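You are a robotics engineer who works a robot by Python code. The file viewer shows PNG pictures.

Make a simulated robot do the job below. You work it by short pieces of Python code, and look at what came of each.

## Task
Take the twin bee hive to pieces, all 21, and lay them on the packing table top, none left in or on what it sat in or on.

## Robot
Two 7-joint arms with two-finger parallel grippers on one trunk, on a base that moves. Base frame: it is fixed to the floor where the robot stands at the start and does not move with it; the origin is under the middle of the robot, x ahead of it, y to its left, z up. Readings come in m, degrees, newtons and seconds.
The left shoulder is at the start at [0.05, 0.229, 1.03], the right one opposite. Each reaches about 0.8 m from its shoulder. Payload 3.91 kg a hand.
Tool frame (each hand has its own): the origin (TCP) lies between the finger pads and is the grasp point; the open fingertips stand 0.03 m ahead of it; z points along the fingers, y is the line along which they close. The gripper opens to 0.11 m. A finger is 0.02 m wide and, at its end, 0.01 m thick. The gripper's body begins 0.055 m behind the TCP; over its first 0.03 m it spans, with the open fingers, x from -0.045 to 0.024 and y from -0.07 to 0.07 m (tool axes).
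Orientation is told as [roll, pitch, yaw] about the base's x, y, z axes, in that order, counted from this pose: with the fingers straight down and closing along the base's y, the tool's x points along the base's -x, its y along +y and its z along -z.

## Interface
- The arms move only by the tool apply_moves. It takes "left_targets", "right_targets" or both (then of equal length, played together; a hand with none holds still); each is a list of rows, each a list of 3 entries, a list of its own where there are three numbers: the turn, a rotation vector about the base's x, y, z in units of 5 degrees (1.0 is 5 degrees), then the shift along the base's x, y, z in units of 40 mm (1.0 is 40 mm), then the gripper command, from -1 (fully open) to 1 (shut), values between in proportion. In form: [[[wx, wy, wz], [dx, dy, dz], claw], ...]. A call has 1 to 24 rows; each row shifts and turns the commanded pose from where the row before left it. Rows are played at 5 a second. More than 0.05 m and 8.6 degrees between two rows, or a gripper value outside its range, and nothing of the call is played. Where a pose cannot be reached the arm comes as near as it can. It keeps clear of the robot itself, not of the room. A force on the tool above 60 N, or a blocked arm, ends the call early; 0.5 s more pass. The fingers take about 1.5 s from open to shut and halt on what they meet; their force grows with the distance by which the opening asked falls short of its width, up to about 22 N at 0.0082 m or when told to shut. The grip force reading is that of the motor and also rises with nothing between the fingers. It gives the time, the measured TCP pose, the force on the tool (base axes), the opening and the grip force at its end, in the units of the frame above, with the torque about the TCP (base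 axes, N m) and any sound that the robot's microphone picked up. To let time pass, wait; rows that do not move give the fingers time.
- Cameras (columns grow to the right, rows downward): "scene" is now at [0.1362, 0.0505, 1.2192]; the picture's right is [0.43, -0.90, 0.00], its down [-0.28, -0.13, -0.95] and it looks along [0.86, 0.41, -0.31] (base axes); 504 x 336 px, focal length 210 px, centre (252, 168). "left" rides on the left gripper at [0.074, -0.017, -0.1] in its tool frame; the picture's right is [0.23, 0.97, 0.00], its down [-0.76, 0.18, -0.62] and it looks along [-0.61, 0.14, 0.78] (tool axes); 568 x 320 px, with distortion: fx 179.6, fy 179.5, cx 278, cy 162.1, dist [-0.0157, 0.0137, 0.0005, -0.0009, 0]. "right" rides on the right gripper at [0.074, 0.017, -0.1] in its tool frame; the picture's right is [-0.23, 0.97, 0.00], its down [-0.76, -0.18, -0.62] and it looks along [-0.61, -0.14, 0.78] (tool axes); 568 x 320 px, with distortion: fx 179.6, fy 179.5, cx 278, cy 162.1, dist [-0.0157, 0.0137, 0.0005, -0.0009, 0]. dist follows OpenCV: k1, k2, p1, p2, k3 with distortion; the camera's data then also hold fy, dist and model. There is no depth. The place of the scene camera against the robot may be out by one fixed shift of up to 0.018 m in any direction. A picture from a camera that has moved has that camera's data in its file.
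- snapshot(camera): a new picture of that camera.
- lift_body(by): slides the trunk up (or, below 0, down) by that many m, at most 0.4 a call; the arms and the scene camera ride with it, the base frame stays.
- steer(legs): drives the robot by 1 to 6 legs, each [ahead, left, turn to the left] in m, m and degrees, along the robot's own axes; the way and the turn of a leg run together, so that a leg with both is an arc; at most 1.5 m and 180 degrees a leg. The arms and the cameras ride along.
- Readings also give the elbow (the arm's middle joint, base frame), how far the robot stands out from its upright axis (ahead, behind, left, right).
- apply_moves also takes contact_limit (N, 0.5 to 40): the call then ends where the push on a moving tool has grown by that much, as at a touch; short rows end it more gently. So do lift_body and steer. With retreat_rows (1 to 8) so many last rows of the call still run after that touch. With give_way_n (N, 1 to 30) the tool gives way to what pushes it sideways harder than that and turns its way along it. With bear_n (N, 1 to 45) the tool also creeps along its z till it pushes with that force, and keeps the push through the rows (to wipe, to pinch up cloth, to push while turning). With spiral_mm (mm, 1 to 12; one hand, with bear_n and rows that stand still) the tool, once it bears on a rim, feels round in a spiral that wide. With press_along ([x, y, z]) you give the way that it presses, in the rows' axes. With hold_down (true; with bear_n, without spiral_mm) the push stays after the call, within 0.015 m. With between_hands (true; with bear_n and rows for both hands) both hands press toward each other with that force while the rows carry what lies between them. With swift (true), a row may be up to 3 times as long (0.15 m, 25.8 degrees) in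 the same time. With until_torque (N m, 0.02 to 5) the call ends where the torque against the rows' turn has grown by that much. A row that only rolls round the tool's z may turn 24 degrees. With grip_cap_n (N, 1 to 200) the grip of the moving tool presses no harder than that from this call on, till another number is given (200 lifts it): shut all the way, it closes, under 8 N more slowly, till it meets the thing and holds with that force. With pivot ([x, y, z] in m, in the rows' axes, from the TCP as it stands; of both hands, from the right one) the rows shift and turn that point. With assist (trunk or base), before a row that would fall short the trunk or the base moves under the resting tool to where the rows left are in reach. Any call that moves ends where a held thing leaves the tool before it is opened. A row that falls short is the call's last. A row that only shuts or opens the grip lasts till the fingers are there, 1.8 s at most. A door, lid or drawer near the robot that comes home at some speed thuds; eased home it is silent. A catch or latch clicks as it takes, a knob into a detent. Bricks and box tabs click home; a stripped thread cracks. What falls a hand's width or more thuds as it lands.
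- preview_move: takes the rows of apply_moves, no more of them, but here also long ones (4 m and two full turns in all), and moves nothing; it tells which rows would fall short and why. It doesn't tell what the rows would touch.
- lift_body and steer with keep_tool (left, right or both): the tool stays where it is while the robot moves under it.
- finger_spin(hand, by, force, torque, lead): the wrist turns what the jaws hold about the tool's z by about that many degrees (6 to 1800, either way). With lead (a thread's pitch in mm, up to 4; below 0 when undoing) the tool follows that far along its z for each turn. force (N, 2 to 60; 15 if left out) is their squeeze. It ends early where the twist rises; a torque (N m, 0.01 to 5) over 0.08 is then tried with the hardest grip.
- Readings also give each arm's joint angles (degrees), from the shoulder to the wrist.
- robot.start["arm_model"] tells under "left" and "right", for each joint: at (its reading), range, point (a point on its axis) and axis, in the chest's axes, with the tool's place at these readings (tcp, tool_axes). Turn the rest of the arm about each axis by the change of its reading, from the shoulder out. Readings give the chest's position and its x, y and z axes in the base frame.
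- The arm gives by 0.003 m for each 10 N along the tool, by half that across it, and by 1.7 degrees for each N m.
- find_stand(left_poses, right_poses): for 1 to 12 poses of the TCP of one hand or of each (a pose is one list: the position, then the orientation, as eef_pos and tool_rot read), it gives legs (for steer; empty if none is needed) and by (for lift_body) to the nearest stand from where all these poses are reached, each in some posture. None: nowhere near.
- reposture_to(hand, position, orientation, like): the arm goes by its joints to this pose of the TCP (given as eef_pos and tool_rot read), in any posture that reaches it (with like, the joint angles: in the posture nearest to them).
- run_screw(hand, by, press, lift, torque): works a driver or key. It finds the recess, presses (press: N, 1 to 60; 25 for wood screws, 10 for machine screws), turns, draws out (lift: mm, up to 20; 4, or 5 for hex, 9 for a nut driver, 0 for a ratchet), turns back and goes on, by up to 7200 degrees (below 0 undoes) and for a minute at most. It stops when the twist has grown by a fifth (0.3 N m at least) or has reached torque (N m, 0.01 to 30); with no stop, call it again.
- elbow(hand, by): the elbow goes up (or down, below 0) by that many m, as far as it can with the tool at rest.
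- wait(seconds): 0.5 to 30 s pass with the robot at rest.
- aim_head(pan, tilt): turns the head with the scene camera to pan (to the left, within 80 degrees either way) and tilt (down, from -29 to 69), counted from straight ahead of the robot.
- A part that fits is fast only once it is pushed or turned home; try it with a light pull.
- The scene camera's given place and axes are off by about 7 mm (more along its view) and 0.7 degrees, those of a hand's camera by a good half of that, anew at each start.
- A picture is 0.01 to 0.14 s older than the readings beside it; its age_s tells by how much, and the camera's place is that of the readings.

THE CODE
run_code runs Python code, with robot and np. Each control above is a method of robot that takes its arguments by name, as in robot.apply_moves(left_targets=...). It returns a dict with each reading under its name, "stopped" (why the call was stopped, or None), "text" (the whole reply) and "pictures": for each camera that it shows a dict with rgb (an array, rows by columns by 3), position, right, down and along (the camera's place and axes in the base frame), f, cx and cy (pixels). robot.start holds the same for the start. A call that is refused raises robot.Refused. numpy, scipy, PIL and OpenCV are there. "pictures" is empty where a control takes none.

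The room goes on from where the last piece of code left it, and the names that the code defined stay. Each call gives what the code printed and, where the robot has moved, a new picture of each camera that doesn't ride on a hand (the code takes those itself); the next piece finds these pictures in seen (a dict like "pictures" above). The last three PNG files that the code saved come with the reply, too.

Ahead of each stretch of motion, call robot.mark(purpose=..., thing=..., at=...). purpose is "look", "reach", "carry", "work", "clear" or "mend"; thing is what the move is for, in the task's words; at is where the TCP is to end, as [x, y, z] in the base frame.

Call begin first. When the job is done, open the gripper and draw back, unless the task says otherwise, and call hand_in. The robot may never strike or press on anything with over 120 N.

Request:
begin()

```text
The code runs in /workdir/runs/start0.
time: 0.0
left_eef_pos: [0.3159, 0.3618, 1.032]
left_tool_rot: [0.0, 0.0, 0.1]
left_wrist_force: [-0.3, 0.6, -0.1]
left_torque: [-0.02, 0.02, 0.0]
left_opening: 0.1099
left_finger_force: 0.1
left_joint angles: [5.4, 116.2, 17.8, 117.0, 124.1, -97.1, 32.1]
left_elbow: [0.0556, 0.5046, 1.1739]
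right_eef_pos: [0.4167, -0.022, 1.1135]
right_tool_rot: [0.0, 0.1, 0.0]
right_wrist_force: [0.8, 0.7, -0.1]
right_torque: [0.01, 0.02, 0.0]
right_opening: 0.11
right_finger_force: 0.0
right_joint angles: [115.8, 12.1, -73.7, 77.4, -67.9, 115.2, -106.0]
right_elbow: [0.3263, -0.2765, 1.1704]
trunk travel left (down, up): [-0.25, 0.253]
robot x, y, heading: [-0.0031, 0.0015, -0.1]
stands out: [0.461, 0.295, 0.578, 0.343]
chest position: [-0.0011, 0.0002, 1.0297]
chest axes: [[1.0, 0.0, 0.0], [0.0, 1.0, 0.0], [0.0, 0.0, 1.0]]
head pan, tilt: [25.3, 18.0]
at 0 s; pictures: scene
```

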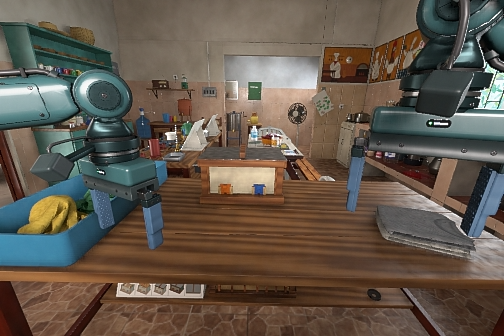

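```python
import numpy as np, cv2
from PIL import Image
print({k:v for k,v in robot.start.items() if k not in('pictures','text')})
def show(p,name,scale=2,crop=None):
    im=p['rgb'] if isinstance(p,dict) else p
    if crop: im=im[crop[1]:crop[3],crop[0]:crop[2]]
    Image.fromarray(im).resize((int(im.shape[1]*scale),int(im.shape[0]*scale)),Image.LANCZOS).save(name)
P={}
for c in ['scene','left','right']:
    r=robot.snapshot(camera=c)
    p=r['pictures'][c]; P[c]=p
    print(c,{k:v for k,v in p.items() if k!='rgb'})
    show(p,c+'.png',3 if c=='scene' else 2)
```

```text
{'stopped': None, 'time': 0.0, 'left_eef_pos': [0.3159, 0.3618, 1.032], 'left_tool_rot': [0.0, 0.0, 0.1], 'left_wrist_force': [-0.3, 0.6, -0.1], 'left_torque': [-0.02, 0.02, 0.0], 'left_opening': 0.1099, 'left_finger_force': 0.1, 'left_joint angles': [5.4, 116.2, 17.8, 117.0, 124.1, -97.1, 32.1], 'left_elbow': [0.0556, 0.5046, 1.1739], 'right_eef_pos': [0.4167, -0.022, 1.1135], 'right_tool_rot': [0.0, 0.1, 0.0], 'right_wrist_force': [0.8, 0.7, -0.1], 'right_torque': [0.01, 0.02, 0.0], 'right_opening': 0.11, 'right_finger_force': 0.0, 'right_joint angles': [115.8, 12.1, -73.7, 77.4, -67.9, 115.2, -106.0], 'right_elbow': [0.3263, -0.2765, 1.1704], 'trunk travel left (down, up)': [-0.25, 0.253], 'robot x, y, heading': [-0.0031, 0.0015, -0.1], 'stands out': [0.461, 0.295, 0.578, 0.343], 'chest position': [-0.0011, 0.0002, 1.0297], 'chest axes': [[1.0, 0.0, 0.0], [0.0, 1.0, 0.0], [0.0, 0.0, 1.0]], 'head pan, tilt': [25.3, 18.0], 'arm_model': {'left': {'at': [5.4, 116.15, 17.79, 116.99, 124.05, -97.13, 32.14], 'range': [[-66.0, 170.0], [-23.0, 147.0], [-147.0, 147.0], [2.0, 144.0], [-164.0, 164.0], [-115.0, 115.0], [-172.0, 172.0]], 'point': [[0.05, 0.1646, 0.0], [0.05, 0.229, 0.0], [0.0461, 0.3125, 0.0408],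 [0.0556, 0.5046, 0.1433], [0.1439, 0.4687, 0.1663], [0.3154, 0.3611, 0.1916], [0.3154, 0.3611, 0.1366]], 'axis': [[0.0, -1.0, 0.0], [0.9956, 0.0, 0.0942], [0.0415, -0.8976, -0.4388], [0.3847, 0.4197, -0.8221], [-0.8405, 0.5274, -0.1241], [-0.5315, -0.8471, -0.0001], [-0.0001, 0.0, 1.0]], 'slides': [False, False, False, False, False, False, False], 'tcp': [0.3154, 0.3611, 0.0016], 'tool_axes': [[-1.0, -0.0007, -0.0001], [-0.0007, 1.0, 0.0], [0.0001, 0.0, -1.0]]}, 'right': {'at': [115.81, 12.11, -73.68, 77.39, -67.86, 115.16, -105.99], 'range': [[-66.0, 170.0], [-23.0, 147.0], [-147.0, 147.0], [2.0, 144.0], [-164.0, 164.0], [-115.0, 115.0], [-172.0, 172.0]], 'point': [[0.05, -0.1646, 0.0], [0.05, -0.229, 0.0], [0.1319, -0.2485, 0.0396], [0.3241, -0.2753, 0.1388], [0.3649, -0.1999, 0.1864], [0.4159, -0.0225, 0.2732], [0.4159, -0.0224, 0.2182]], 'axis': [[0.0, -1.0, 0.0], [0.4353, 0.0, -0.9003], [0.8802, -0.2097, 0.4256], [-0.4708, -0.2747, 0.8383], [0.2496, 0.87, 0.4253], [-0.9612, 0.2758, 0.0], [0.0, 0.0001, -1.0]], 'slides': [False, False, False, False, False, False, False], 'tcp': [0.4159, -0.0224, 0.0832], 'tool_axes': [[-1.0, 0.0003, 0.0], [0.0003, 1.0, 0.0001], [0.0, 0.0001, -1.0]]}}}
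scene {'position': array([0.1362, 0.0505, 1.2192]), 'right': array([ 0.4268, -0.9043,  0.    ]), 'down': array([-0.2796, -0.132 , -0.951 ]), 'along': array([ 0.86  ,  0.4059, -0.3092]), 'f': 210.1, 'cx': 252.0, 'cy': 168.0, 'age_s': 0.03}
left {'position': array([0.2415, 0.3447, 1.1321]), 'right': array([-0.2283,  0.9736,  0.0017]), 'down': array([0.7614, 0.1775, 0.6235]), 'along': array([ 0.6068,  0.1437, -0.7818]), 'f': 179.6, 'cx': 278.0, 'cy': 162.1, 'fy': 179.5, 'dist': array([-0.0157,  0.0137,  0.0005, -0.0009,  0.    ]), 'model': 'radial', 'age_s': 0.03}
right {'position': array([ 0.3422, -0.0062,  1.2136]), 'right': array([ 2.269e-01,  9.739e-01, -2.000e-04]), 'down': array([ 0.7619, -0.1774,  0.6229]), 'along': array([ 0.6066, -0.1415, -0.7822]), 'f': 179.6, 'cx': 278.0, 'cy': 162.1, 'fy': 179.5, 'dist': array([-0.0157,  0.0137,  0.0005, -0.0009,  0.    ]), 'model': 'radial', 'age_s': 0.037}
at 0 s; pictures: scene.png, left.png, right.png
```

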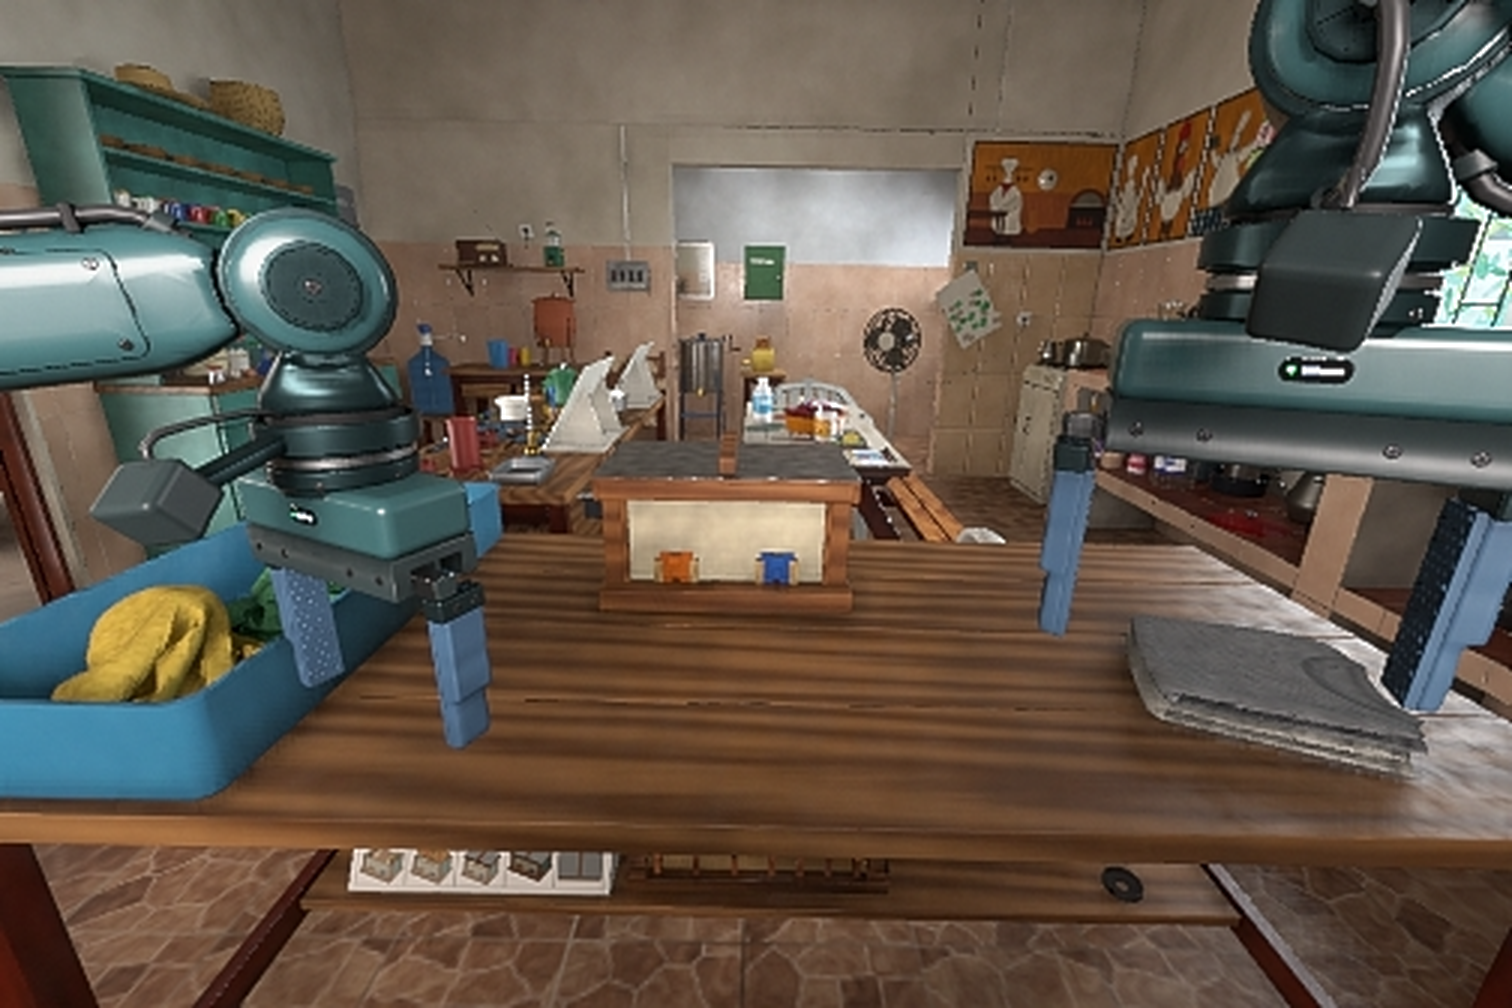

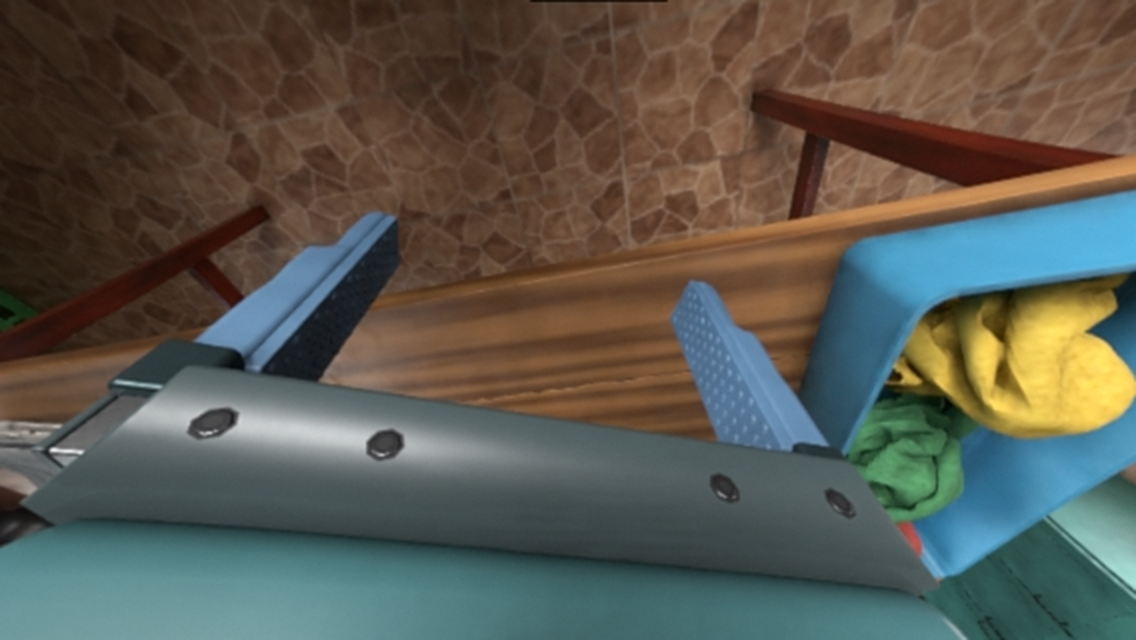

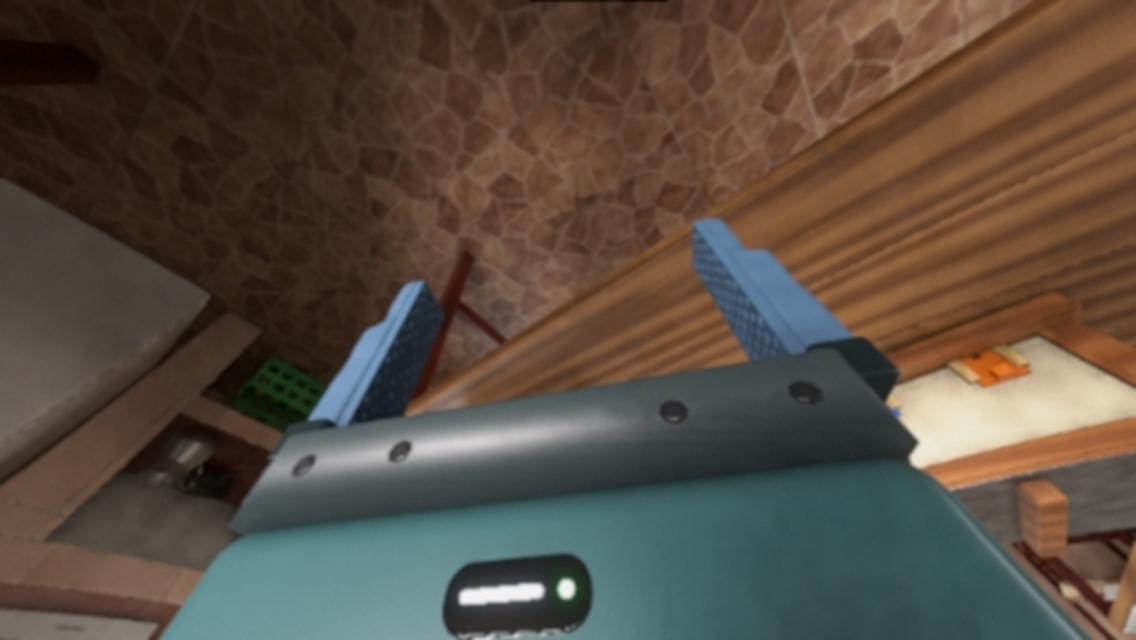

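```python
show(P['scene'],'a.png',10,(185,130,305,215))
show(P['scene'],'b.png',7,(100,270,310,320))
show(P['right'],'c.png',6,(420,130,568,320))
```

```text
at 0 s; pictures: a.png, b.png, c.png
```

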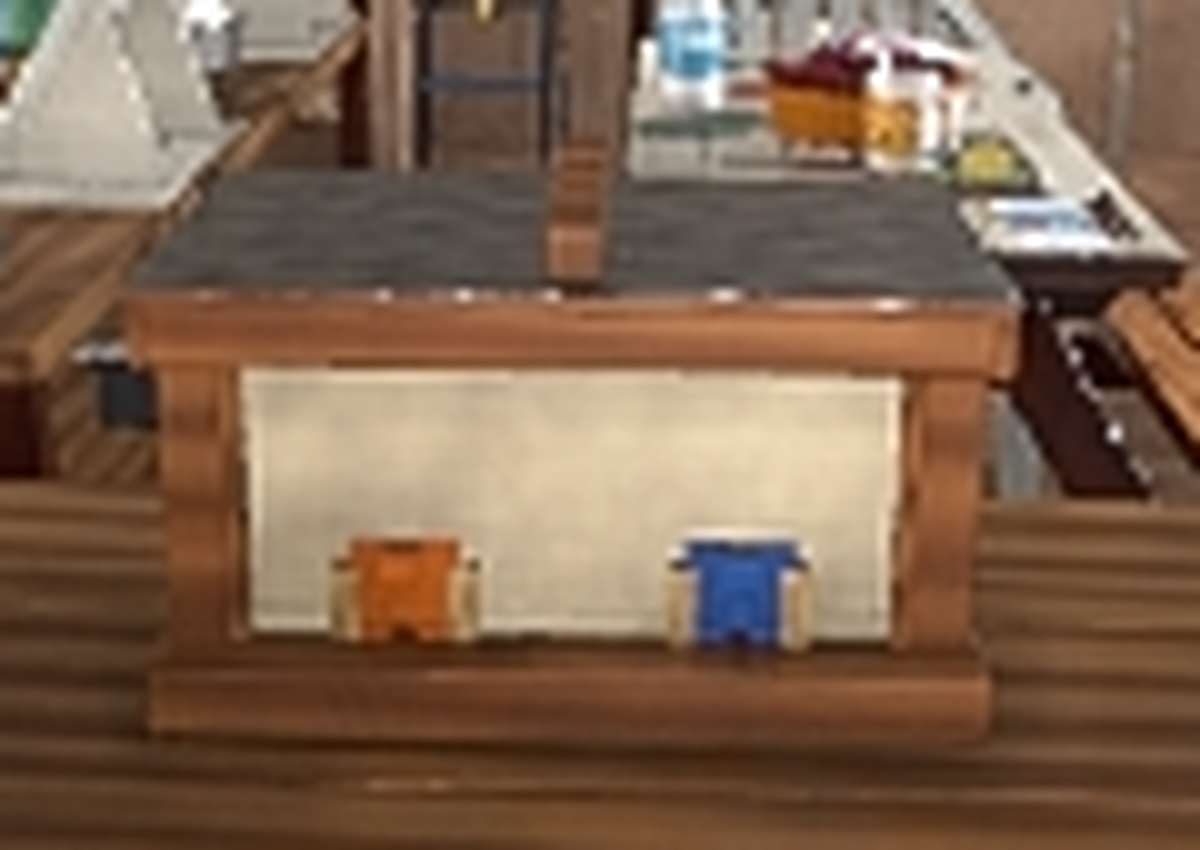

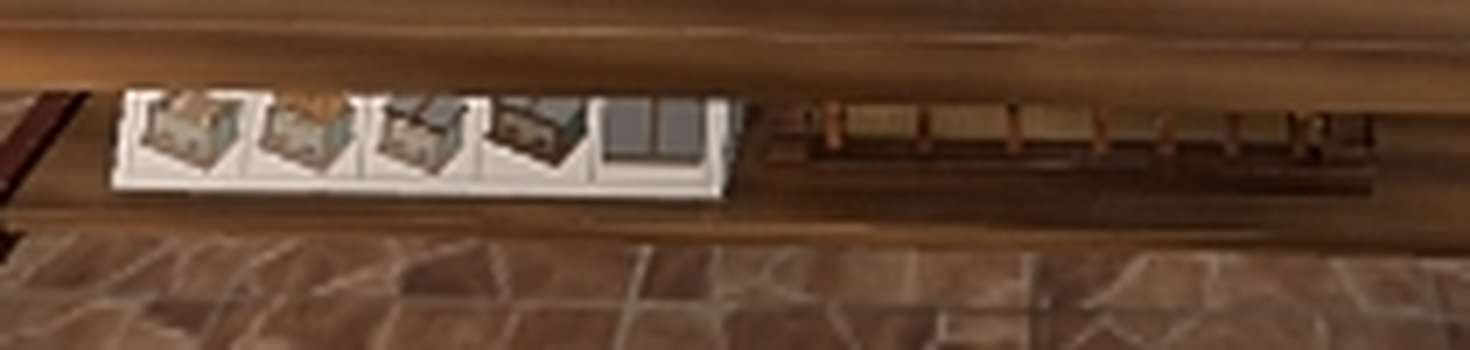

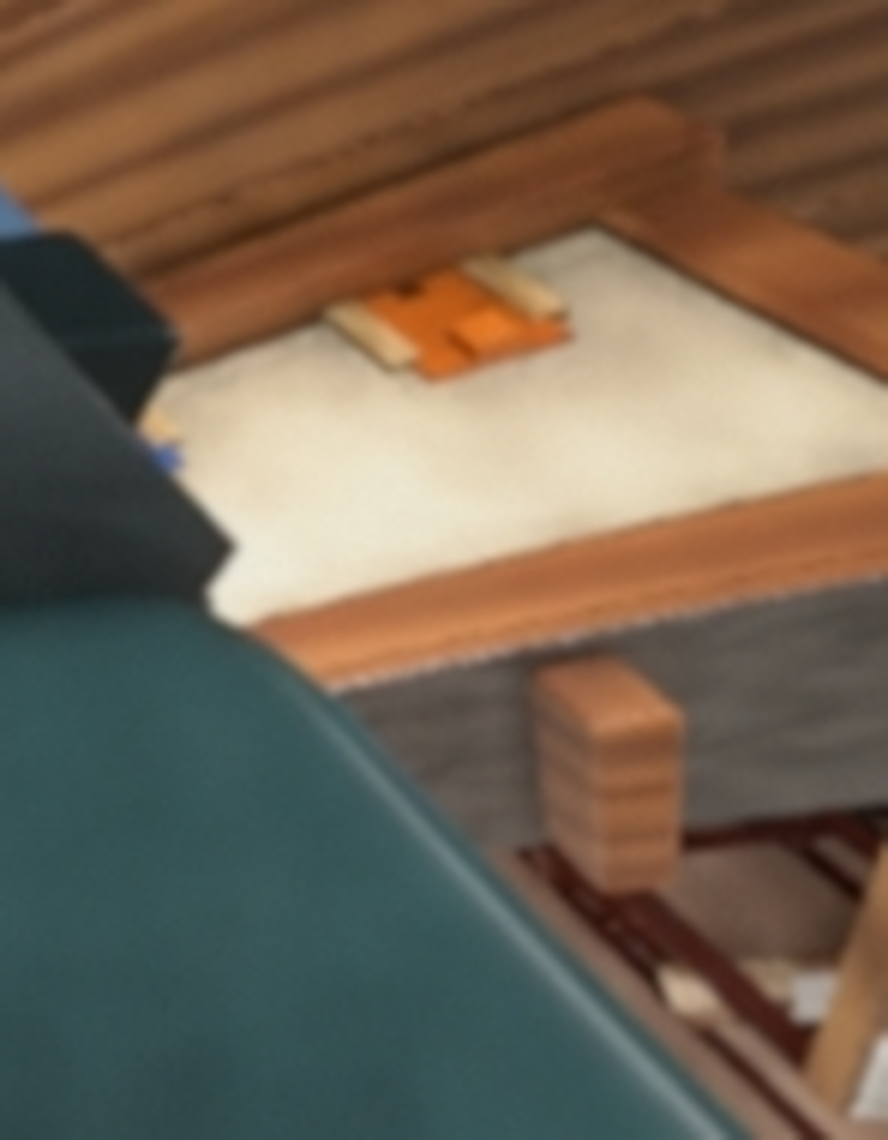

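```python
def ray(p,u,v):
    if 'dist' in p:
        K=np.array([[p['f'],0,p['cx']],[0,p['fy'],p['cy']],[0,0,1.]])
        x,y=cv2.undistortPointsIter(np.array([[[u,v]]],float),K,np.array(p['dist']),None,None,(3,50,1e-9))[0,0]
    else:
        x=(u-p['cx'])/p['f']; y=(v-p['cy'])/p['f']
    d=np.array(p['along'])+x*np.array(p['right'])+y*np.array(p['down'])
    return np.array(p['position']),d/np.linalg.norm(d)
def proj(p,X):
    X=np.atleast_2d(X)-np.array(p['position'])
    c=np.stack([X@p['right'],X@p['down'],X@p['along']],1)
    x=c[:,0]/c[:,2];y=c[:,1]/c[:,2]
    if 'dist' in p:
        k1,k2,p1,p2,k3=p['dist'];r2=x*x+y*y
        s=1+k1*r2+k2*r2**2+k3*r2**3
        x,y=x*s+2*p1*x*y+p2*(r2+2*x*x),y*s+p1*(r2+2*y*y)+2*p2*x*y
    return np.stack([p['cx']+p['f']*x,p['cy']+p.get('fy',p['f'])*y],1)
def onz(p,u,v,z):
    o,d=ray(p,u,v);return o+d*(z-o[2])/d[2]
def tri(*obs):
    A=np.zeros((3,3));b=np.zeros(3);R=[]
    for p,u,v in obs:
        o,d=ray(p,u,v);M=np.eye(3)-np.outer(d,d);A+=M;b+=M@o;R.append((o,M))
    X=np.linalg.solve(A,b)
    return X.round(4),[round(float(np.linalg.norm(M@(X-o))),4) for o,M in R]
S=P['scene'];Rr=P['right'];L=P['left']
def s(x,y):return (S,185+x/10-.5,130+y/10-.5)
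def r(x,y):return (Rr,420+x/6-.5,130+y/6-.5)
print('base FL bottom',tri(s(150,735),r(648,97)))
print('base FL top',tri(s(150,672),r(720,135)))
print('panel bottom left',tri(s(250,632),r(595,228)))
print('orange top left',tri(s(350,542),r(570,340)))
print('orange top right',tri(s(462,542),r(432,380)))
print('handle front top left',tri(s(550,230),r(682,712)))
print('handle front top right',tri(s(603,230),r(595,735)))
print('handle back top left',tri(s(560,143),r(680,880)))
for z in (0.85,0.88,0.9,0.92):
    print(z,[onz(S,u/3,v/3,z).round(3) for u,v in [(0,815),(1512,838),(520,535),(1190,548),(1500,720)]])
    print('  L',[onz(L,u/2,v/2,z).round(3) for u,v in [(1136,170),(400,300),(0,375)]])
```

```text
base FL bottom (array([0.7565, 0.5847, 0.8062]), [0.0027, 0.0027])
base FL top (array([0.7564, 0.5816, 0.8353]), [0.0033, 0.0033])
panel bottom left (array([0.8089, 0.5696, 0.8333]), [0.0038, 0.0038])
orange top left (array([0.8268, 0.5284, 0.8774]), [0.0023, 0.0023])
orange top right (array([0.8386, 0.4801, 0.8815]), [0.0022, 0.0022])
handle front top left (array([0.8507, 0.4424, 1.0184]), [0.0011, 0.0011])
handle front top right (array([0.8718, 0.4298, 1.016 ]), [0.0002, 0.0002])
handle back top left (array([1.033 , 0.5364, 1.0137]), [0.0006, 0.0006])
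0.85 [array([0.236, 0.727, 0.85 ]), array([ 0.692, -0.289,  0.85 ]), array([0.848, 0.816, 0.85 ]), array([ 1.251, -0.172,  0.85 ]), array([ 0.873, -0.36 ,  0.85 ])]
  L [array([0.225, 0.774, 0.85 ]), array([0.465, 0.245, 0.85 ]), array([ 0.665, -0.173,  0.85 ])]
0.88 [array([0.228, 0.672, 0.88 ]), array([ 0.647, -0.262,  0.88 ]), array([0.79 , 0.754, 0.88 ]), array([ 1.161, -0.154,  0.88 ]), array([ 0.813, -0.327,  0.88 ])]
  L [array([0.227, 0.728, 0.88 ]), array([0.442, 0.256, 0.88 ]), array([ 0.62 , -0.118,  0.88 ])]
0.9 [array([0.222, 0.635, 0.9  ]), array([ 0.617, -0.243,  0.9  ]), array([0.752, 0.712, 0.9  ]), array([ 1.1  , -0.142,  0.9  ]), array([ 0.773, -0.305,  0.9  ])]
  L [array([0.228, 0.698, 0.9  ]), array([0.426, 0.263, 0.9  ]), array([ 0.59 , -0.081,  0.9  ])]
0.92 [array([0.217, 0.598, 0.92 ]), array([ 0.586, -0.225,  0.92 ]), array([0.713, 0.671, 0.92 ]), array([ 1.04, -0.13,  0.92]), array([ 0.734, -0.282,  0.92 ])]
  L [array([0.229, 0.667, 0.92 ]), array([0.41, 0.27, 0.92]), array([ 0.56 , -0.045,  0.92 ])]
at 0 s; pictures: none, as the robot has not moved
```

```python
th=np.radians(24.3)
def T(X,th=th):
    X=np.asarray(X);n=np.array([np.cos(th),np.sin(th)]);l=np.array([-np.sin(th),np.cos(th)])
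    return np.round([X[:2]@n,X[:2]@l,X[2]],3)
print('left leg foot',T(onz(L,757/2,100/2,0)),'right leg foot',T(onz(L,265/2,212/2,0)),T(onz(Rr,467/2,255/2,0)))
print('front edge',[T(onz(S,u/3,v/3,.805)) for u,v in [(0,815),(750,825),(1512,838)]])
print('front edge L',[T(onz(L,u/2,v/2,.805)) for u,v in [(1136,170),(400,303)]])
print('front edge R',[T(onz(Rr,u/2,v/2,.805)) for u,v in [(1060,0),(730,208),(420,410)]])
print('back edge',[T(onz(S,u/3,v/3,.805)) for u,v in [(520,535),(860,542),(1190,548),(1500,720)]])
print('basket',[T(onz(S,u/3,v/3,.805)) for u,v in [(0,797),(212,797),(420,600)]])
print('cloth',[T(onz(S,u/3,v/3,.805)) for u,v in [(1130,668),(1160,720),(1415,775)]],[T(onz(S,u/3,v/3,.84)) for u,v in [(1130,620),(1330,640),(1425,722)]])
print('hive',[T(onz(*s(u,v),.805)) for u,v in [(150,735),(990,742)]])
for z in (.15,.2,.25,.3):print('shelf',z,[T(onz(S,u/3,v/3,z)) for u,v in [(305,900),(1238,910)]])
print(T([0.8507, 0.4424, 1.0184]),T([1.033 , 0.5364, 1.0137]))
import inspect
print([m for m in dir(robot) if not m.startswith('_')])
```

```text
left leg foot [0.592 0.726 0.   ] right leg foot [ 0.611 -0.789  0.   ] [ 0.611 -0.797  0.   ]
front edge [array([0.559, 0.635, 0.805]), array([0.559, 0.002, 0.805]), array([ 0.556, -0.614,  0.805])]
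front edge L [array([0.55 , 0.676, 0.805]), array([0.555, 0.001, 0.805])]
front edge R [array([0.549, 0.194, 0.805]), array([ 0.553, -0.079,  0.805]), array([ 0.576, -0.659,  0.805])]
back edge [array([1.226, 0.444, 0.805]), array([ 1.201, -0.179,  0.805]), array([ 1.183, -0.752,  0.805]), array([ 0.709, -0.77 ,  0.805])]
basket [array([0.579, 0.659, 0.805]), array([0.582, 0.473, 0.805]), array([0.961, 0.49 , 0.805])]
cloth [array([ 0.8  , -0.441,  0.805]), array([ 0.703, -0.419,  0.805]), array([ 0.627, -0.605,  0.805])] [array([ 0.853, -0.463,  0.84 ]), array([ 0.808, -0.67 ,  0.84 ]), array([ 0.657, -0.632,  0.84 ])]
hive [array([0.938, 0.225, 0.805]), array([ 0.937, -0.129,  0.805])]
shelf 0.15 [array([1.023, 0.849, 0.15 ]), array([ 1.032, -0.882,  0.15 ])]
shelf 0.2 [array([0.982, 0.808, 0.2  ]), array([ 0.99 , -0.841,  0.2  ])]
shelf 0.25 [array([0.941, 0.768, 0.25 ]), array([ 0.949, -0.801,  0.25 ])]
shelf 0.3 [array([0.9  , 0.728, 0.3  ]), array([ 0.907, -0.76 ,  0.3  ])]
[0.957 0.053 1.018] [1.162 0.064 1.014]
['Refused', 'start']
at 0 s; pictures: none, as the robot has not moved
```

```python
robot.mark(purpose='look',thing='packing table and twin bee hive',at=[0.316,0.362,1.232])
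r1=robot.lift_body(by=0.2)
r1=robot.aim_head(pan=0,tilt=62)
print(r1['text'])
S1=robot.snapshot(camera='scene')['pictures']['scene'];show(S1,'scene.png',3)
print({k:v for k,v in S1.items() if k!='rgb'})
L1=robot.snapshot(camera='left')['pictures']['left'];R1=robot.snapshot(camera='right')['pictures']['right']
show(L1,'left.png');show(R1,'right.png')
```

```text
time: 4.5
left_eef_pos: [0.3154, 0.3622, 1.2319]
left_tool_rot: [0.0, 0.0, 0.1]
left_wrist_force: [-0.4, 0.7, 0.1]
left_torque: [0.02, 0.0, 0.0]
left_opening: 0.1099
left_finger_force: 0.1
left_joint angles: [5.4, 116.4, 18.0, 116.7, 124.3, -97.3, 32.0]
left_elbow: [0.0549, 0.5016, 1.3713]
right_eef_pos: [0.4148, -0.0227, 1.3138]
right_tool_rot: [0.0, 0.1, 0.0]
right_wrist_force: [-0.2, -0.1, 1.2]
right_torque: [-0.03, 0.03, 0.01]
right_opening: 0.11
right_finger_force: 0.0
right_joint angles: [116.2, 12.0, -73.8, 77.0, -67.6, 115.3, -106.1]
right_elbow: [0.322, -0.2759, 1.3671]
trunk travel left (down, up): [-0.45, 0.053]
robot x, y, heading: [-0.0031, 0.0015, -0.1]
stands out: [0.46, 0.295, 0.577, 0.343]
chest position: [-0.0004, -0.0006, 1.228]
chest axes: [[1.0, 0.0, 0.0], [0.0, 1.0, 0.0], [0.0, 0.0, 1.0]]
head pan, tilt: [0.1, 62.1]
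{'position': array([1.0580e-01, 2.0000e-04, 1.3381e+00]), 'right': array([ 0.0017, -1.    ,  0.    ]), 'down': array([-0.8836, -0.0015, -0.4682]), 'along': array([ 4.682e-01,  8.000e-04, -8.836e-01]), 'f': 210.1, 'cx': 252.0, 'cy': 168.0, 'age_s': 0.051}
at 4 s; pictures: scene, scene.png, left.png, right.png
```

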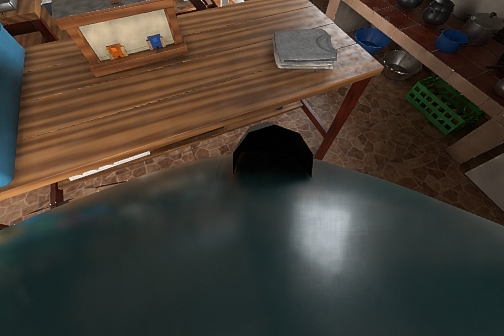

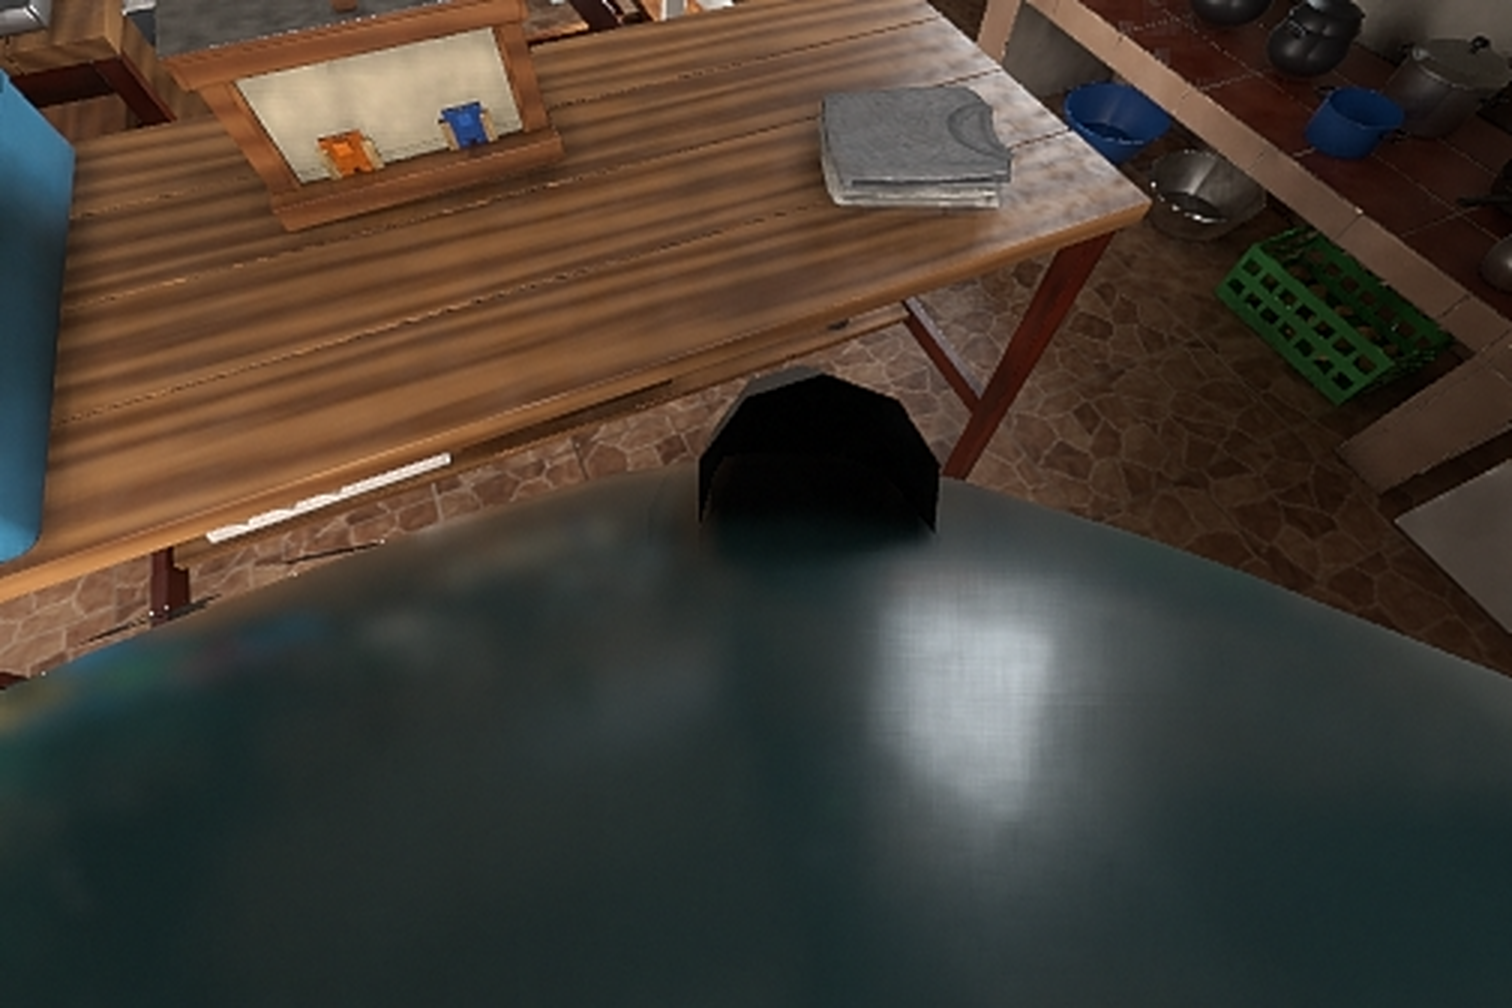

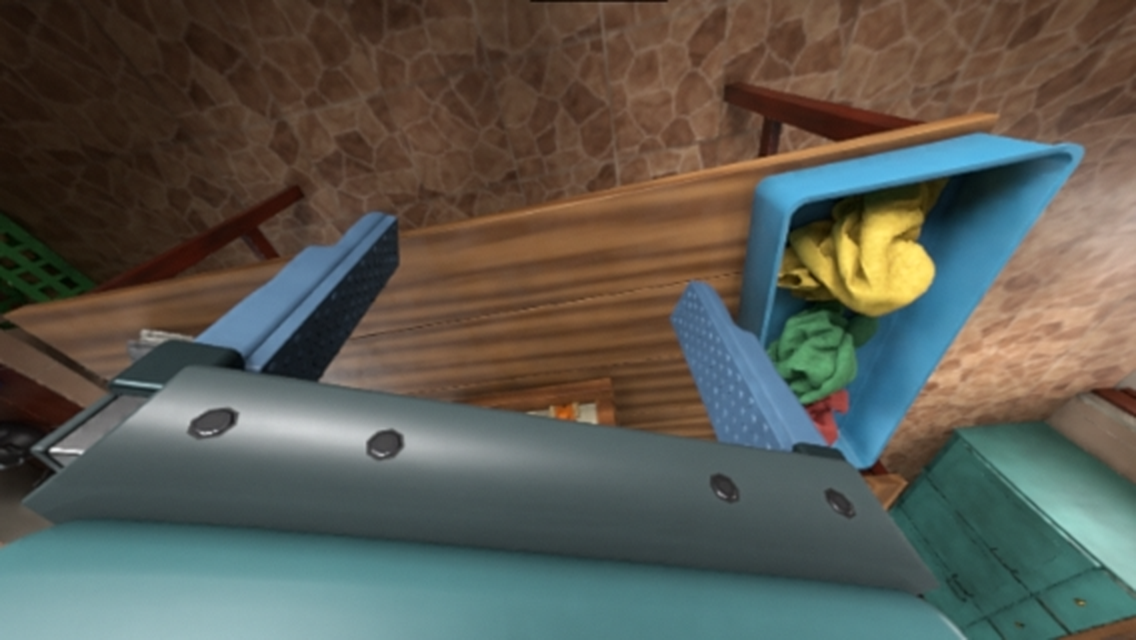

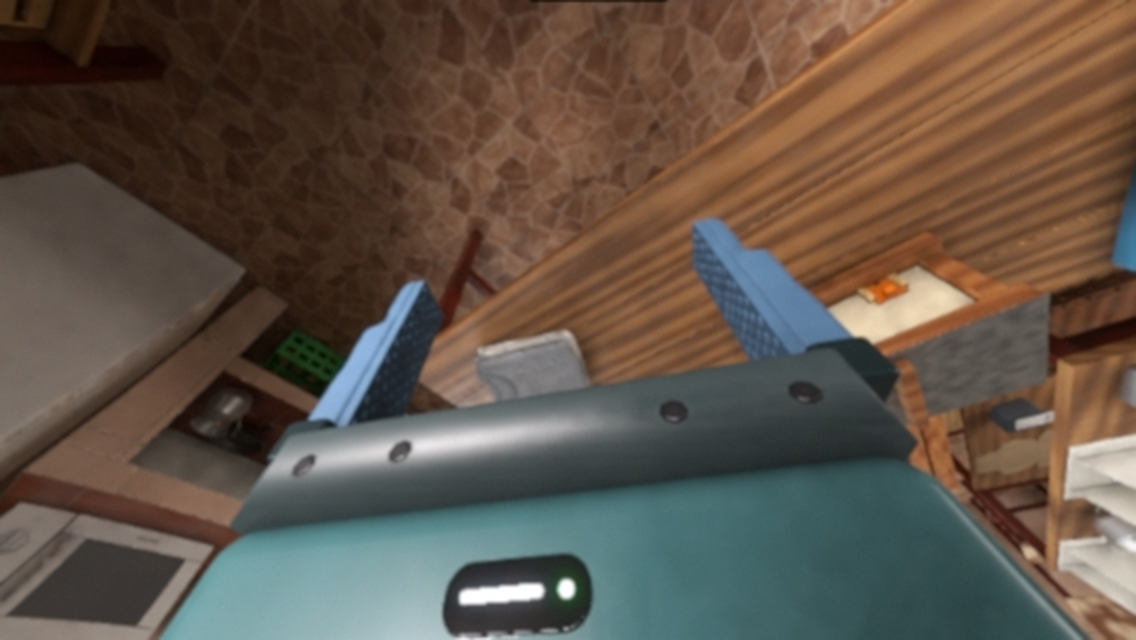

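```python
def a(p,x,y,k): return (p,x/k-.5+.5/k,y/k-.5+.5/k)
print('base FL bottom',X:=tri(s(150,735),r(648,97),a(S1,288,232,3),a(R1,930,233,2),a(L1,610,377,2)),T(X[0]))
print('base FR bottom',X:=tri(s(990,742),a(S1,560,162,3)),T(X[0]))
print('roof FL top',X:=tri(s(125,293),a(S1,160,62,3),a(R1,1047,293,2)),T(X[0]))
print('table FR corner',X:=tri(a(S1,1150,202,3),a(L1,0,313,2)),T(X[0]))
print('table FL corner',T(onz(L1,997/2,117/2,.805)))
print('basket rim',T(onz(L1,795/2,205/2,.93)),T(onz(L1,1082/2,150/2,.93)),T(onz(L1,865/2,468/2,.93)), tri(a(L1,865,468,2),a(L,940,580,2)),tri(a(L1,797,207,2),a(L,925,305,2)))
print('cloth',[T(onz(S1,u/3,v/3,z)) for u,v,z in [(835,207,.805),(998,207,.805),(822,95,.84),(965,87,.84),(1012,160,.84)]])
print('back edge',[T(onz(S1,u/3,v/3,.805)) for u,v in [(75,138),(200,115),(535,42),(700,15)]])
def W(n,l,z,th=th): return [n*np.cos(th)-l*np.sin(th),n*np.sin(th)+l*np.cos(th),z]
for n in (0.95,1.06,1.17):
    for yaw in (24,114,-66):
        try: print(n,yaw,robot.find_stand(right_poses=[W(n,0.05,1.0)+[0,0,yaw]]))
        except Exception as e: print(e)
```

```text
base FL bottom (array([0.7573, 0.5813, 0.8099]), [0.0039, 0.0052, 0.0074, 0.0027, 0.0007]) [0.929 0.218 0.81 ]
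base FR bottom (array([0.9263, 0.273 , 0.7944]), [0.001, 0.001]) [ 0.957 -0.132  0.794]
roof FL top (array([0.7582, 0.5761, 1.0028]), [0.0039, 0.0051, 0.0015]) [0.928 0.213 1.003]
table FR corner (array([ 0.8329, -0.5045,  0.8092]), [0.0055, 0.0055]) [ 0.551 -0.803  0.809]
table FL corner [0.551 0.753 0.805]
basket rim [0.559 0.455 0.93 ] [0.558 0.72  0.93 ] [1.186 0.721 0.93 ] (array([0.8015, 1.1618, 0.9187]), [0.0052, 0.0052]) (array([0.3319, 0.6674, 0.9015]), [0.0029, 0.0029])
cloth [array([ 0.704, -0.427,  0.805]), array([ 0.619, -0.617,  0.805]), array([ 0.876, -0.492,  0.84 ]), array([ 0.812, -0.681,  0.84 ]), array([ 0.652, -0.646,  0.84 ])]
back edge [array([1.263, 0.465, 0.805]), array([1.249, 0.305, 0.805]), array([ 1.242, -0.179,  0.805]), array([ 1.212, -0.445,  0.805])]
0.95 24 {'stopped': None, 'text': 'legs: [[0.225, 0.225, 0.0], [0.0, 0.0, 60.0]]\nby: 0.0', 'legs': [[0.225, 0.225, 0.0], [0.0, 0.0, 60.0]], 'by': 0.0, 'pictures': {}}
0.95 114 {'stopped': None, 'text': 'legs: [[0.225, 0.225, 0.0], [0.0, 0.0, 60.0]]\nby: 0.0', 'legs': [[0.225, 0.225, 0.0], [0.0, 0.0, 60.0]], 'by': 0.0, 'pictures': {}}
0.95 -66 {'stopped': None, 'text': 'legs: [[0.225, 0.225, 0.0], [0.0, 0.0, 60.0]]\nby: 0.0', 'legs': [[0.225, 0.225, 0.0], [0.0, 0.0, 60.0]], 'by': 0.0, 'pictures': {}}
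1.06 24 {'stopped': None, 'text': 'legs: [[0.3, 0.15, 0.0], [0.0, 0.0, 90.0]]\nby: -0.1', 'legs': [[0.3, 0.15, 0.0], [0.0, 0.0, 90.0]], 'by': -0.1, 'pictures': {}}
1.06 114 {'stopped': None, 'text': 'legs: [[0.3, 0.15, 0.0], [0.0, 0.0, 90.0]]\nby: -0.1', 'legs': [[0.3, 0.15, 0.0], [0.0, 0.0, 90.0]], 'by': -0.1, 'pictures': {}}
1.06 -66 {'stopped': None, 'text': 'legs: [[0.3, 0.15, 0.0], [0.0, 0.0, 90.0]]\nby: -0.1', 'legs': [[0.3, 0.15, 0.0], [0.0, 0.0, 90.0]], 'by': -0.1, 'pictures': {}}
1.17 24 {'stopped': None, 'text': 'legs: None\nby: None', 'legs': None, 'by': None, 'pictures': {}}
1.17 114 {'stopped': None, 'text': 'legs: None\nby: None', 'legs': None, 'by': None, 'pictures': {}}
1.17 -66 {'stopped': None, 'text': 'legs: None\nby: None', 'legs': None, 'by': None, 'pictures': {}}
at 4 s; pictures: scene
```

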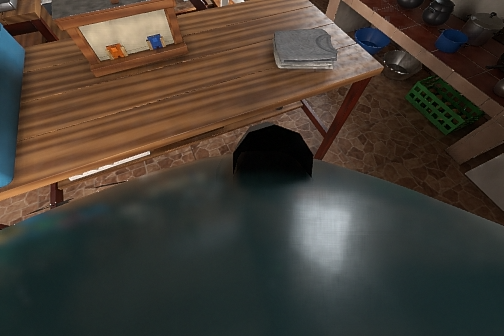

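```python
print('other table',[T(onz(R1,u/2,v/2,.8)) for u,v in [(1060,355),(1136,340),(1055,570)]],[T(onz(S,u/3,v/3,.8)) for u,v in [(490,505),(570,500),(860,475),(910,470)]])
for n in (0.85,0.9,0.94,0.98,1.02,1.06):
  for l0 in (0.0,0.06):
    o=robot.find_stand(left_poses=[W(n,l0+0.229,1.0)+[0,0,24]],right_poses=[W(n,l0-0.229,1.0)+[0,0,24]])
    lg=o['legs']
    print(n,l0,lg,o['by'], T([lg[0][0],lg[0][1],0]) if lg else None)
```

```text
other table [array([1.476, 0.425, 0.8  ]), array([1.5  , 0.534, 0.8  ]), array([3.182, 0.482, 0.8  ])] [array([1.418, 0.581, 0.8  ]), array([1.456, 0.42 , 0.8  ]), array([ 1.673, -0.245,  0.8  ]), array([ 1.724, -0.381,  0.8  ])]
0.85 0.0 [[0.3, 0.225, 0.0], [0.0, 0.0, 15.0]] -0.1 [0.366 0.082 0.   ]
0.85 0.06 [[0.3, 0.225, 0.0], [0.0, 0.0, 15.0]] -0.1 [0.366 0.082 0.   ]
0.9 0.0 [[0.375, 0.15, 0.0], [0.0, 0.0, 15.0]] -0.1 [ 0.404 -0.018  0.   ]
0.9 0.06 [[0.375, 0.15, 0.0], [0.0, 0.0, 15.0]] -0.1 [ 0.404 -0.018  0.   ]
0.94 0.0 [[0.375, 0.15, 0.0], [0.0, 0.0, 30.0]] -0.1 [ 0.404 -0.018  0.   ]
0.94 0.06 [[0.375, 0.15, 0.0], [0.0, 0.0, 30.0]] -0.1 [ 0.404 -0.018  0.   ]
0.98 0.0 [[0.375, 0.15, 0.0], [0.0, 0.0, 15.0]] -0.1 [ 0.404 -0.018  0.   ]
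0.98 0.06 [[0.375, 0.15, 0.0], [0.0, 0.0, 15.0]] -0.1 [ 0.404 -0.018  0.   ]
1.02 0.0 None None None
1.02 0.06 None None None
1.06 0.0 None None None
1.06 0.06 None None None
at 4 s; pictures: scene
```

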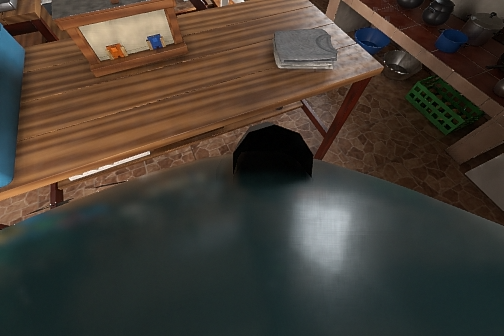

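```python
for p in ([-1.2,0,1.0],[0,-1.4,1.0],[-0.3,1.5,1.0],W(1.1,0.05,1.0),W(1.13,0.05,1.0),W(1.13,0.3,1.0),W(1.13,-0.3,1.0),W(1.13,-0.1,1.0)):
    o=robot.find_stand(right_poses=[list(p)+[0,0,24]]);lg=o['legs']
    print(np.round(p,2),lg,o['by'],T([lg[0][0],lg[0][1],0]) if lg else None)
for l0 in (-0.3,-0.2,-0.1,0.1,0.15,0.2,0.3):
  for n in (1.0,1.02):
    o=robot.find_stand(left_poses=[W(n,l0+0.229,1.0)+[0,0,24]],right_poses=[W(n,l0-0.229,1.0)+[0,0,24]])
    lg=o['legs']
    print(n,l0,lg,o['by'], T([lg[0][0],lg[0][1],0]) if lg else None)
```

```text
[-1.2  0.   1. ] None None None
[ 0.  -1.4  1. ] [[0.3, -0.75, 0.0], [0.0, 0.0, -30.0]] 0.0 [-0.035 -0.807  0.   ]
[-0.3  1.5  1. ] [[-0.45, 1.2, 0.0], [0.0, 0.0, 30.0]] 0.0 [0.084 1.279 0.   ]
[0.98 0.5  1.  ] [[0.3, 0.15, 0.0], [0.0, 0.0, 90.0]] -0.1 [0.335 0.013 0.   ]
[1.01 0.51 1.  ] [[0.3, 0.15, 0.0], [0.0, 0.0, 90.0]] -0.1 [0.335 0.013 0.   ]
[0.91 0.74 1.  ] None None None
[1.15 0.19 1.  ] [[0.45, -0.15, 0.0], [0.0, 0.0, 90.0]] -0.1 [ 0.348 -0.322  0.   ]
[1.07 0.37 1.  ] [[0.3, 0.15, 0.0], [0.0, 0.0, 90.0]] -0.1 [0.335 0.013 0.   ]
1.0 -0.3 [[0.525, -0.15, 0.0], [0.0, 0.0, 15.0]] -0.1 [ 0.417 -0.353  0.   ]
1.02 -0.3 None None None
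1.0 -0.2 [[0.45, 0.0, 0.0], [0.0, 0.0, 15.0]] -0.1 [ 0.41  -0.185  0.   ]
1.02 -0.2 None None None
1.0 -0.1 [[0.45, 0.0, 0.0], [0.0, 0.0, 30.0]] -0.1 [ 0.41  -0.185  0.   ]
1.02 -0.1 None None None
1.0 0.1 None None None
1.02 0.1 None None None
1.0 0.15 [[0.3, 0.3, 0.0], [0.0, 0.0, 30.0]] -0.1 [0.397 0.15  0.   ]
1.02 0.15 None None None
1.0 0.2 None None None
1.02 0.2 None None None
1.0 0.3 None None None
1.02 0.3 None None None
at 4 s; pictures: scene
```

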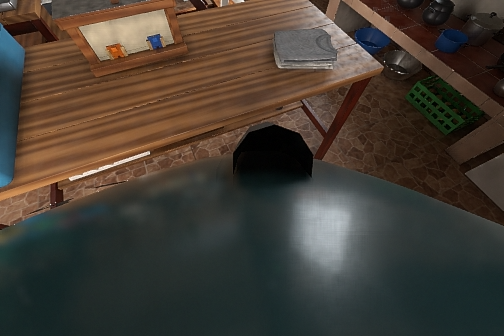

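```python
from scipy.spatial.transform import Rotation as Rot
from scipy.optimize import least_squares
AM=robot.start['arm_model']
R0=np.diag([-1.,1,-1])
def rpy2R(rpy): return Rot.from_euler('xyz',rpy,degrees=True).as_matrix()@R0
def R2rpy(R): return Rot.from_matrix(R@R0.T).as_euler('xyz',degrees=True)
def _rv(ax,a):
    K=np.array([[0,-ax[2],ax[1]],[ax[2],0,-ax[0]],[-ax[1],ax[0],0]]);return np.eye(3)+np.sin(a)*K+(1-np.cos(a))*K@K
MD={h:dict(at=np.array(AM[h]['at']),P=np.array(AM[h]['point']),A=np.array([np.array(x)/np.linalg.norm(x) for x in AM[h]['axis']]),rng=np.array(AM[h]['range']),tcp=np.array(AM[h]['tcp']),R=np.array(AM[h]['tool_axes']).T) for h in AM}
def fk(h,q,full=False):
    m=MD[h];R=np.eye(3);t=np.zeros(3);pts=[]
    for i in range(7):
        pts.append(R@m['P'][i]+t)
        Ri=_rv(m['A'][i],np.radians(q[i]-m['at'][i]))
        t=t+R@(m['P'][i]-Ri@m['P'][i]);R=R@Ri
    p=R@m['tcp']+t
    return (p,R@m['R'],pts) if full else (p,R@m['R'])
def ik(h,p,R,q0,w=0.002,margin=3):
    m=MD[h];lo=m['rng'][:,0]+margin;hi=m['rng'][:,1]-margin
    q0=np.clip(q0,lo+1e-3,hi-1e-3)
    def f(q):
        pp,RR=fk(h,q);return np.r_[(pp-p)*10,Rot.from_matrix(RR@R.T).as_rotvec()*2,np.radians(q-q0)*w]
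    s_=least_squares(f,q0,bounds=(lo,hi),xtol=1e-6,ftol=1e-8,max_nfev=60)
    e=f(s_.x);return s_.x,np.linalg.norm(e[:3])/10,np.degrees(np.linalg.norm(e[3:6])/2)
print(fk('left',np.zeros(7),True));print(fk('right',np.zeros(7),True))
# poses in a table-facing chest frame: robot at n=0.41,l=0, chest z 1.228
def Rt(yaw,tilt,roll=0):
    # lean fingers forward (+n) by tilt after yaw
    return Rot.from_euler('x',roll,degrees=True).as_matrix()@Rot.from_euler('y',-tilt,degrees=True).as_matrix()@rpy2R([0,0,yaw])
rng=np.random.default_rng(0)
for h in ('left','right'):
  for yaw in (0,180):
    p=np.array([1.06-.41,0.045,1.0-1.228]);R=Rt(yaw,30)
    sols=[]
    for k in range(12):
        q0=rng.uniform(MD[h]['rng'][:,0],MD[h]['rng'][:,1])
        q,e,ea=ik(h,p,R,q0)
        if e<.002 and ea<1: sols.append(q.round())
    print(h,yaw);[print('  ',x,fk(h,x,True)[2][3].round(2)) for x in sols]
```

```text
(array([ 0.05014251,  0.22904987, -0.8000724 ]), array([[-1.00000022e+00, -1.00573082e-04,  2.07676321e-04],
       [-1.00556739e-04,  1.00000024e+00,  7.86347587e-05],
       [-2.07684279e-04,  7.86838923e-05, -9.99999980e-01]]), [array([0.05  , 0.1646, 0.    ]), array([0.05 , 0.229, 0.   ]), array([ 0.04996868,  0.22899042, -0.09301666]), array([ 0.0700573 ,  0.22899257, -0.31003131]), array([ 0.0501213 ,  0.22900542, -0.40603785]), array([ 0.05012121,  0.22903784, -0.6100724 ]), array([ 0.05012798,  0.22903925, -0.6650724 ])])
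(array([ 0.04988182, -0.22890182, -0.80006508]), array([[-1.00000003e+00, -1.51171353e-04,  7.41868419e-06],
       [-1.51171070e-04,  1.00000004e+00,  3.78929868e-05],
       [-7.45441273e-06,  3.78918666e-05, -1.00000000e+00]]), [array([ 0.05  , -0.1646,  0.    ]), array([ 0.05 , -0.229,  0.   ]), array([ 0.0499911 , -0.22898127, -0.09303773]), array([ 0.06992584, -0.22900051, -0.31006843]), array([ 0.0500389 , -0.22897707, -0.40608962]), array([ 0.04997124, -0.22886944, -0.61006507]), array([ 0.04988081, -0.22889343, -0.66506508])])
left 0
   [ 109.   -2. -143.   63.  107.  -38.   62.] [0.35 0.21 0.09]
   [  76.   10.  -78.   63. -130.   73. -126.] [ 0.35  0.26 -0.07]
   [  85.   11.  -94.   63. -118.   66. -121.] [ 0.36  0.27 -0.03]
   [  97.    8. -117.   63.  -99.   54. -116.] [0.36 0.25 0.03]
   [ 57.  -2. -38.  63.  15. -86.  34.] [ 0.32  0.21 -0.16]
   [ 62.   4. -50.  63.  26. -83.  41.] [ 0.33  0.24 -0.13]
left 180
   [  69.    8.  -63.   63.   38.  -79. -132.] [ 0.34  0.25 -0.1 ]
   [ 108.   -1. -140.   63.  -77.   40.   63.] [0.35 0.21 0.08]
   [  66.    6.  -58.   63.   34.  -81. -135.] [ 0.34  0.24 -0.12]
right 0
   [ 100.  -12. -132.   46.  -78.   50. -119.] [ 0.35 -0.15  0.04]
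   [ 66. -13. -47.  45.  18. -80.  42.] [ 0.33 -0.15 -0.11]
   [ 87.  -6. -99.  45.  68. -64.  59.] [ 0.36 -0.18 -0.02]
right 180
   [  83.   -6.  -91.   46. -120.   68.   58.] [ 0.35 -0.18 -0.04]
   [  77.   -7.  -76.   45.   47.  -73. -126.] [ 0.35 -0.17 -0.06]
   [  89.   -7. -105.   46. -106.   62.   61.] [ 0.36 -0.17 -0.01]
   [  96.  -10. -122.   45.   91.  -54. -118.] [ 0.35 -0.16  0.02]
   [  74.   -8.  -69.   46. -141.   75.   51.] [ 0.34 -0.17 -0.08]
at 4 s; pictures: none, as the robot has not moved
```

```python
def leg_to(cur,goal):
    x,y,hd=cur;gx,gy,gh=goal;a_=np.radians(hd);d=np.array([[np.cos(a_),np.sin(a_)],[-np.sin(a_),np.cos(a_)]])@np.array([gx-x,gy-y])
    t=np.radians(gh-hd)
    if abs(t)>1e-4:
        V=np.array([[np.sin(t),-(1-np.cos(t))],[1-np.cos(t),np.sin(t)]])/t;d=np.linalg.solve(V,d)
    return [float(d[0]),float(d[1]),float(gh-hd)]
g=W(0.385,0.0,0)
lg=leg_to(r1['robot x, y, heading'],[g[0],g[1],24.3]);print(lg)
robot.mark(purpose='reach',thing='twin bee hive',at=W(0.385+0.417,-0.022,1.314))
r1=robot.steer(legs=[lg]);print(r1['stopped'])
r1=robot.aim_head(pan=0,tilt=36)
print(r1['text'])
print(T(r1['robot x, y, heading']))
def snap(c): return robot.snapshot(camera=c)['pictures'][c]
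S2=snap('scene');L2=snap('left');R2=snap('right');show(S2,'scene.png',3);show(L2,'left.png');show(R2,'right.png')
```

```text
[0.3819011367101152, 0.0798455441961324, 24.400000000000002]
None
time: 8.3
left_eef_pos: [0.4923, 0.618, 1.2324]
left_tool_rot: [0.1, 0.0, 24.6]
left_wrist_force: [-0.4, 0.4, 0.7]
left_torque: [0.01, -0.03, 0.02]
left_opening: 0.1099
left_finger_force: 0.1
left_joint angles: [5.4, 116.4, 18.0, 116.7, 124.3, -97.4, 32.0]
left_elbow: [0.1962, 0.639, 1.373]
right_eef_pos: [0.7428, 0.3111, 1.3133]
right_tool_rot: [0.0, 0.0, 24.6]
right_wrist_force: [-0.6, 0.9, -0.4]
right_torque: [-0.02, 0.01, 0.01]
right_opening: 0.11
right_finger_force: 0.0
right_joint angles: [116.2, 12.0, -73.8, 76.9, -67.6, 115.3, -106.2]
right_elbow: [0.7656, 0.0396, 1.3677]
trunk travel left (down, up): [-0.448, 0.055]
robot x, y, heading: [0.3545, 0.1609, 24.8]
stands out: [0.461, 0.295, 0.577, 0.343]
chest position: [0.3564, 0.1586, 1.2286]
chest axes: [[0.9094, 0.416, 0.0], [-0.416, 0.9094, 0.0], [0.0, 0.0, 1.0]]
head pan, tilt: [0.1, 36.1]
[3.89e-01 1.00e-03 2.48e+01]
at 8 s; pictures: scene, scene.png, left.png, right.png
```

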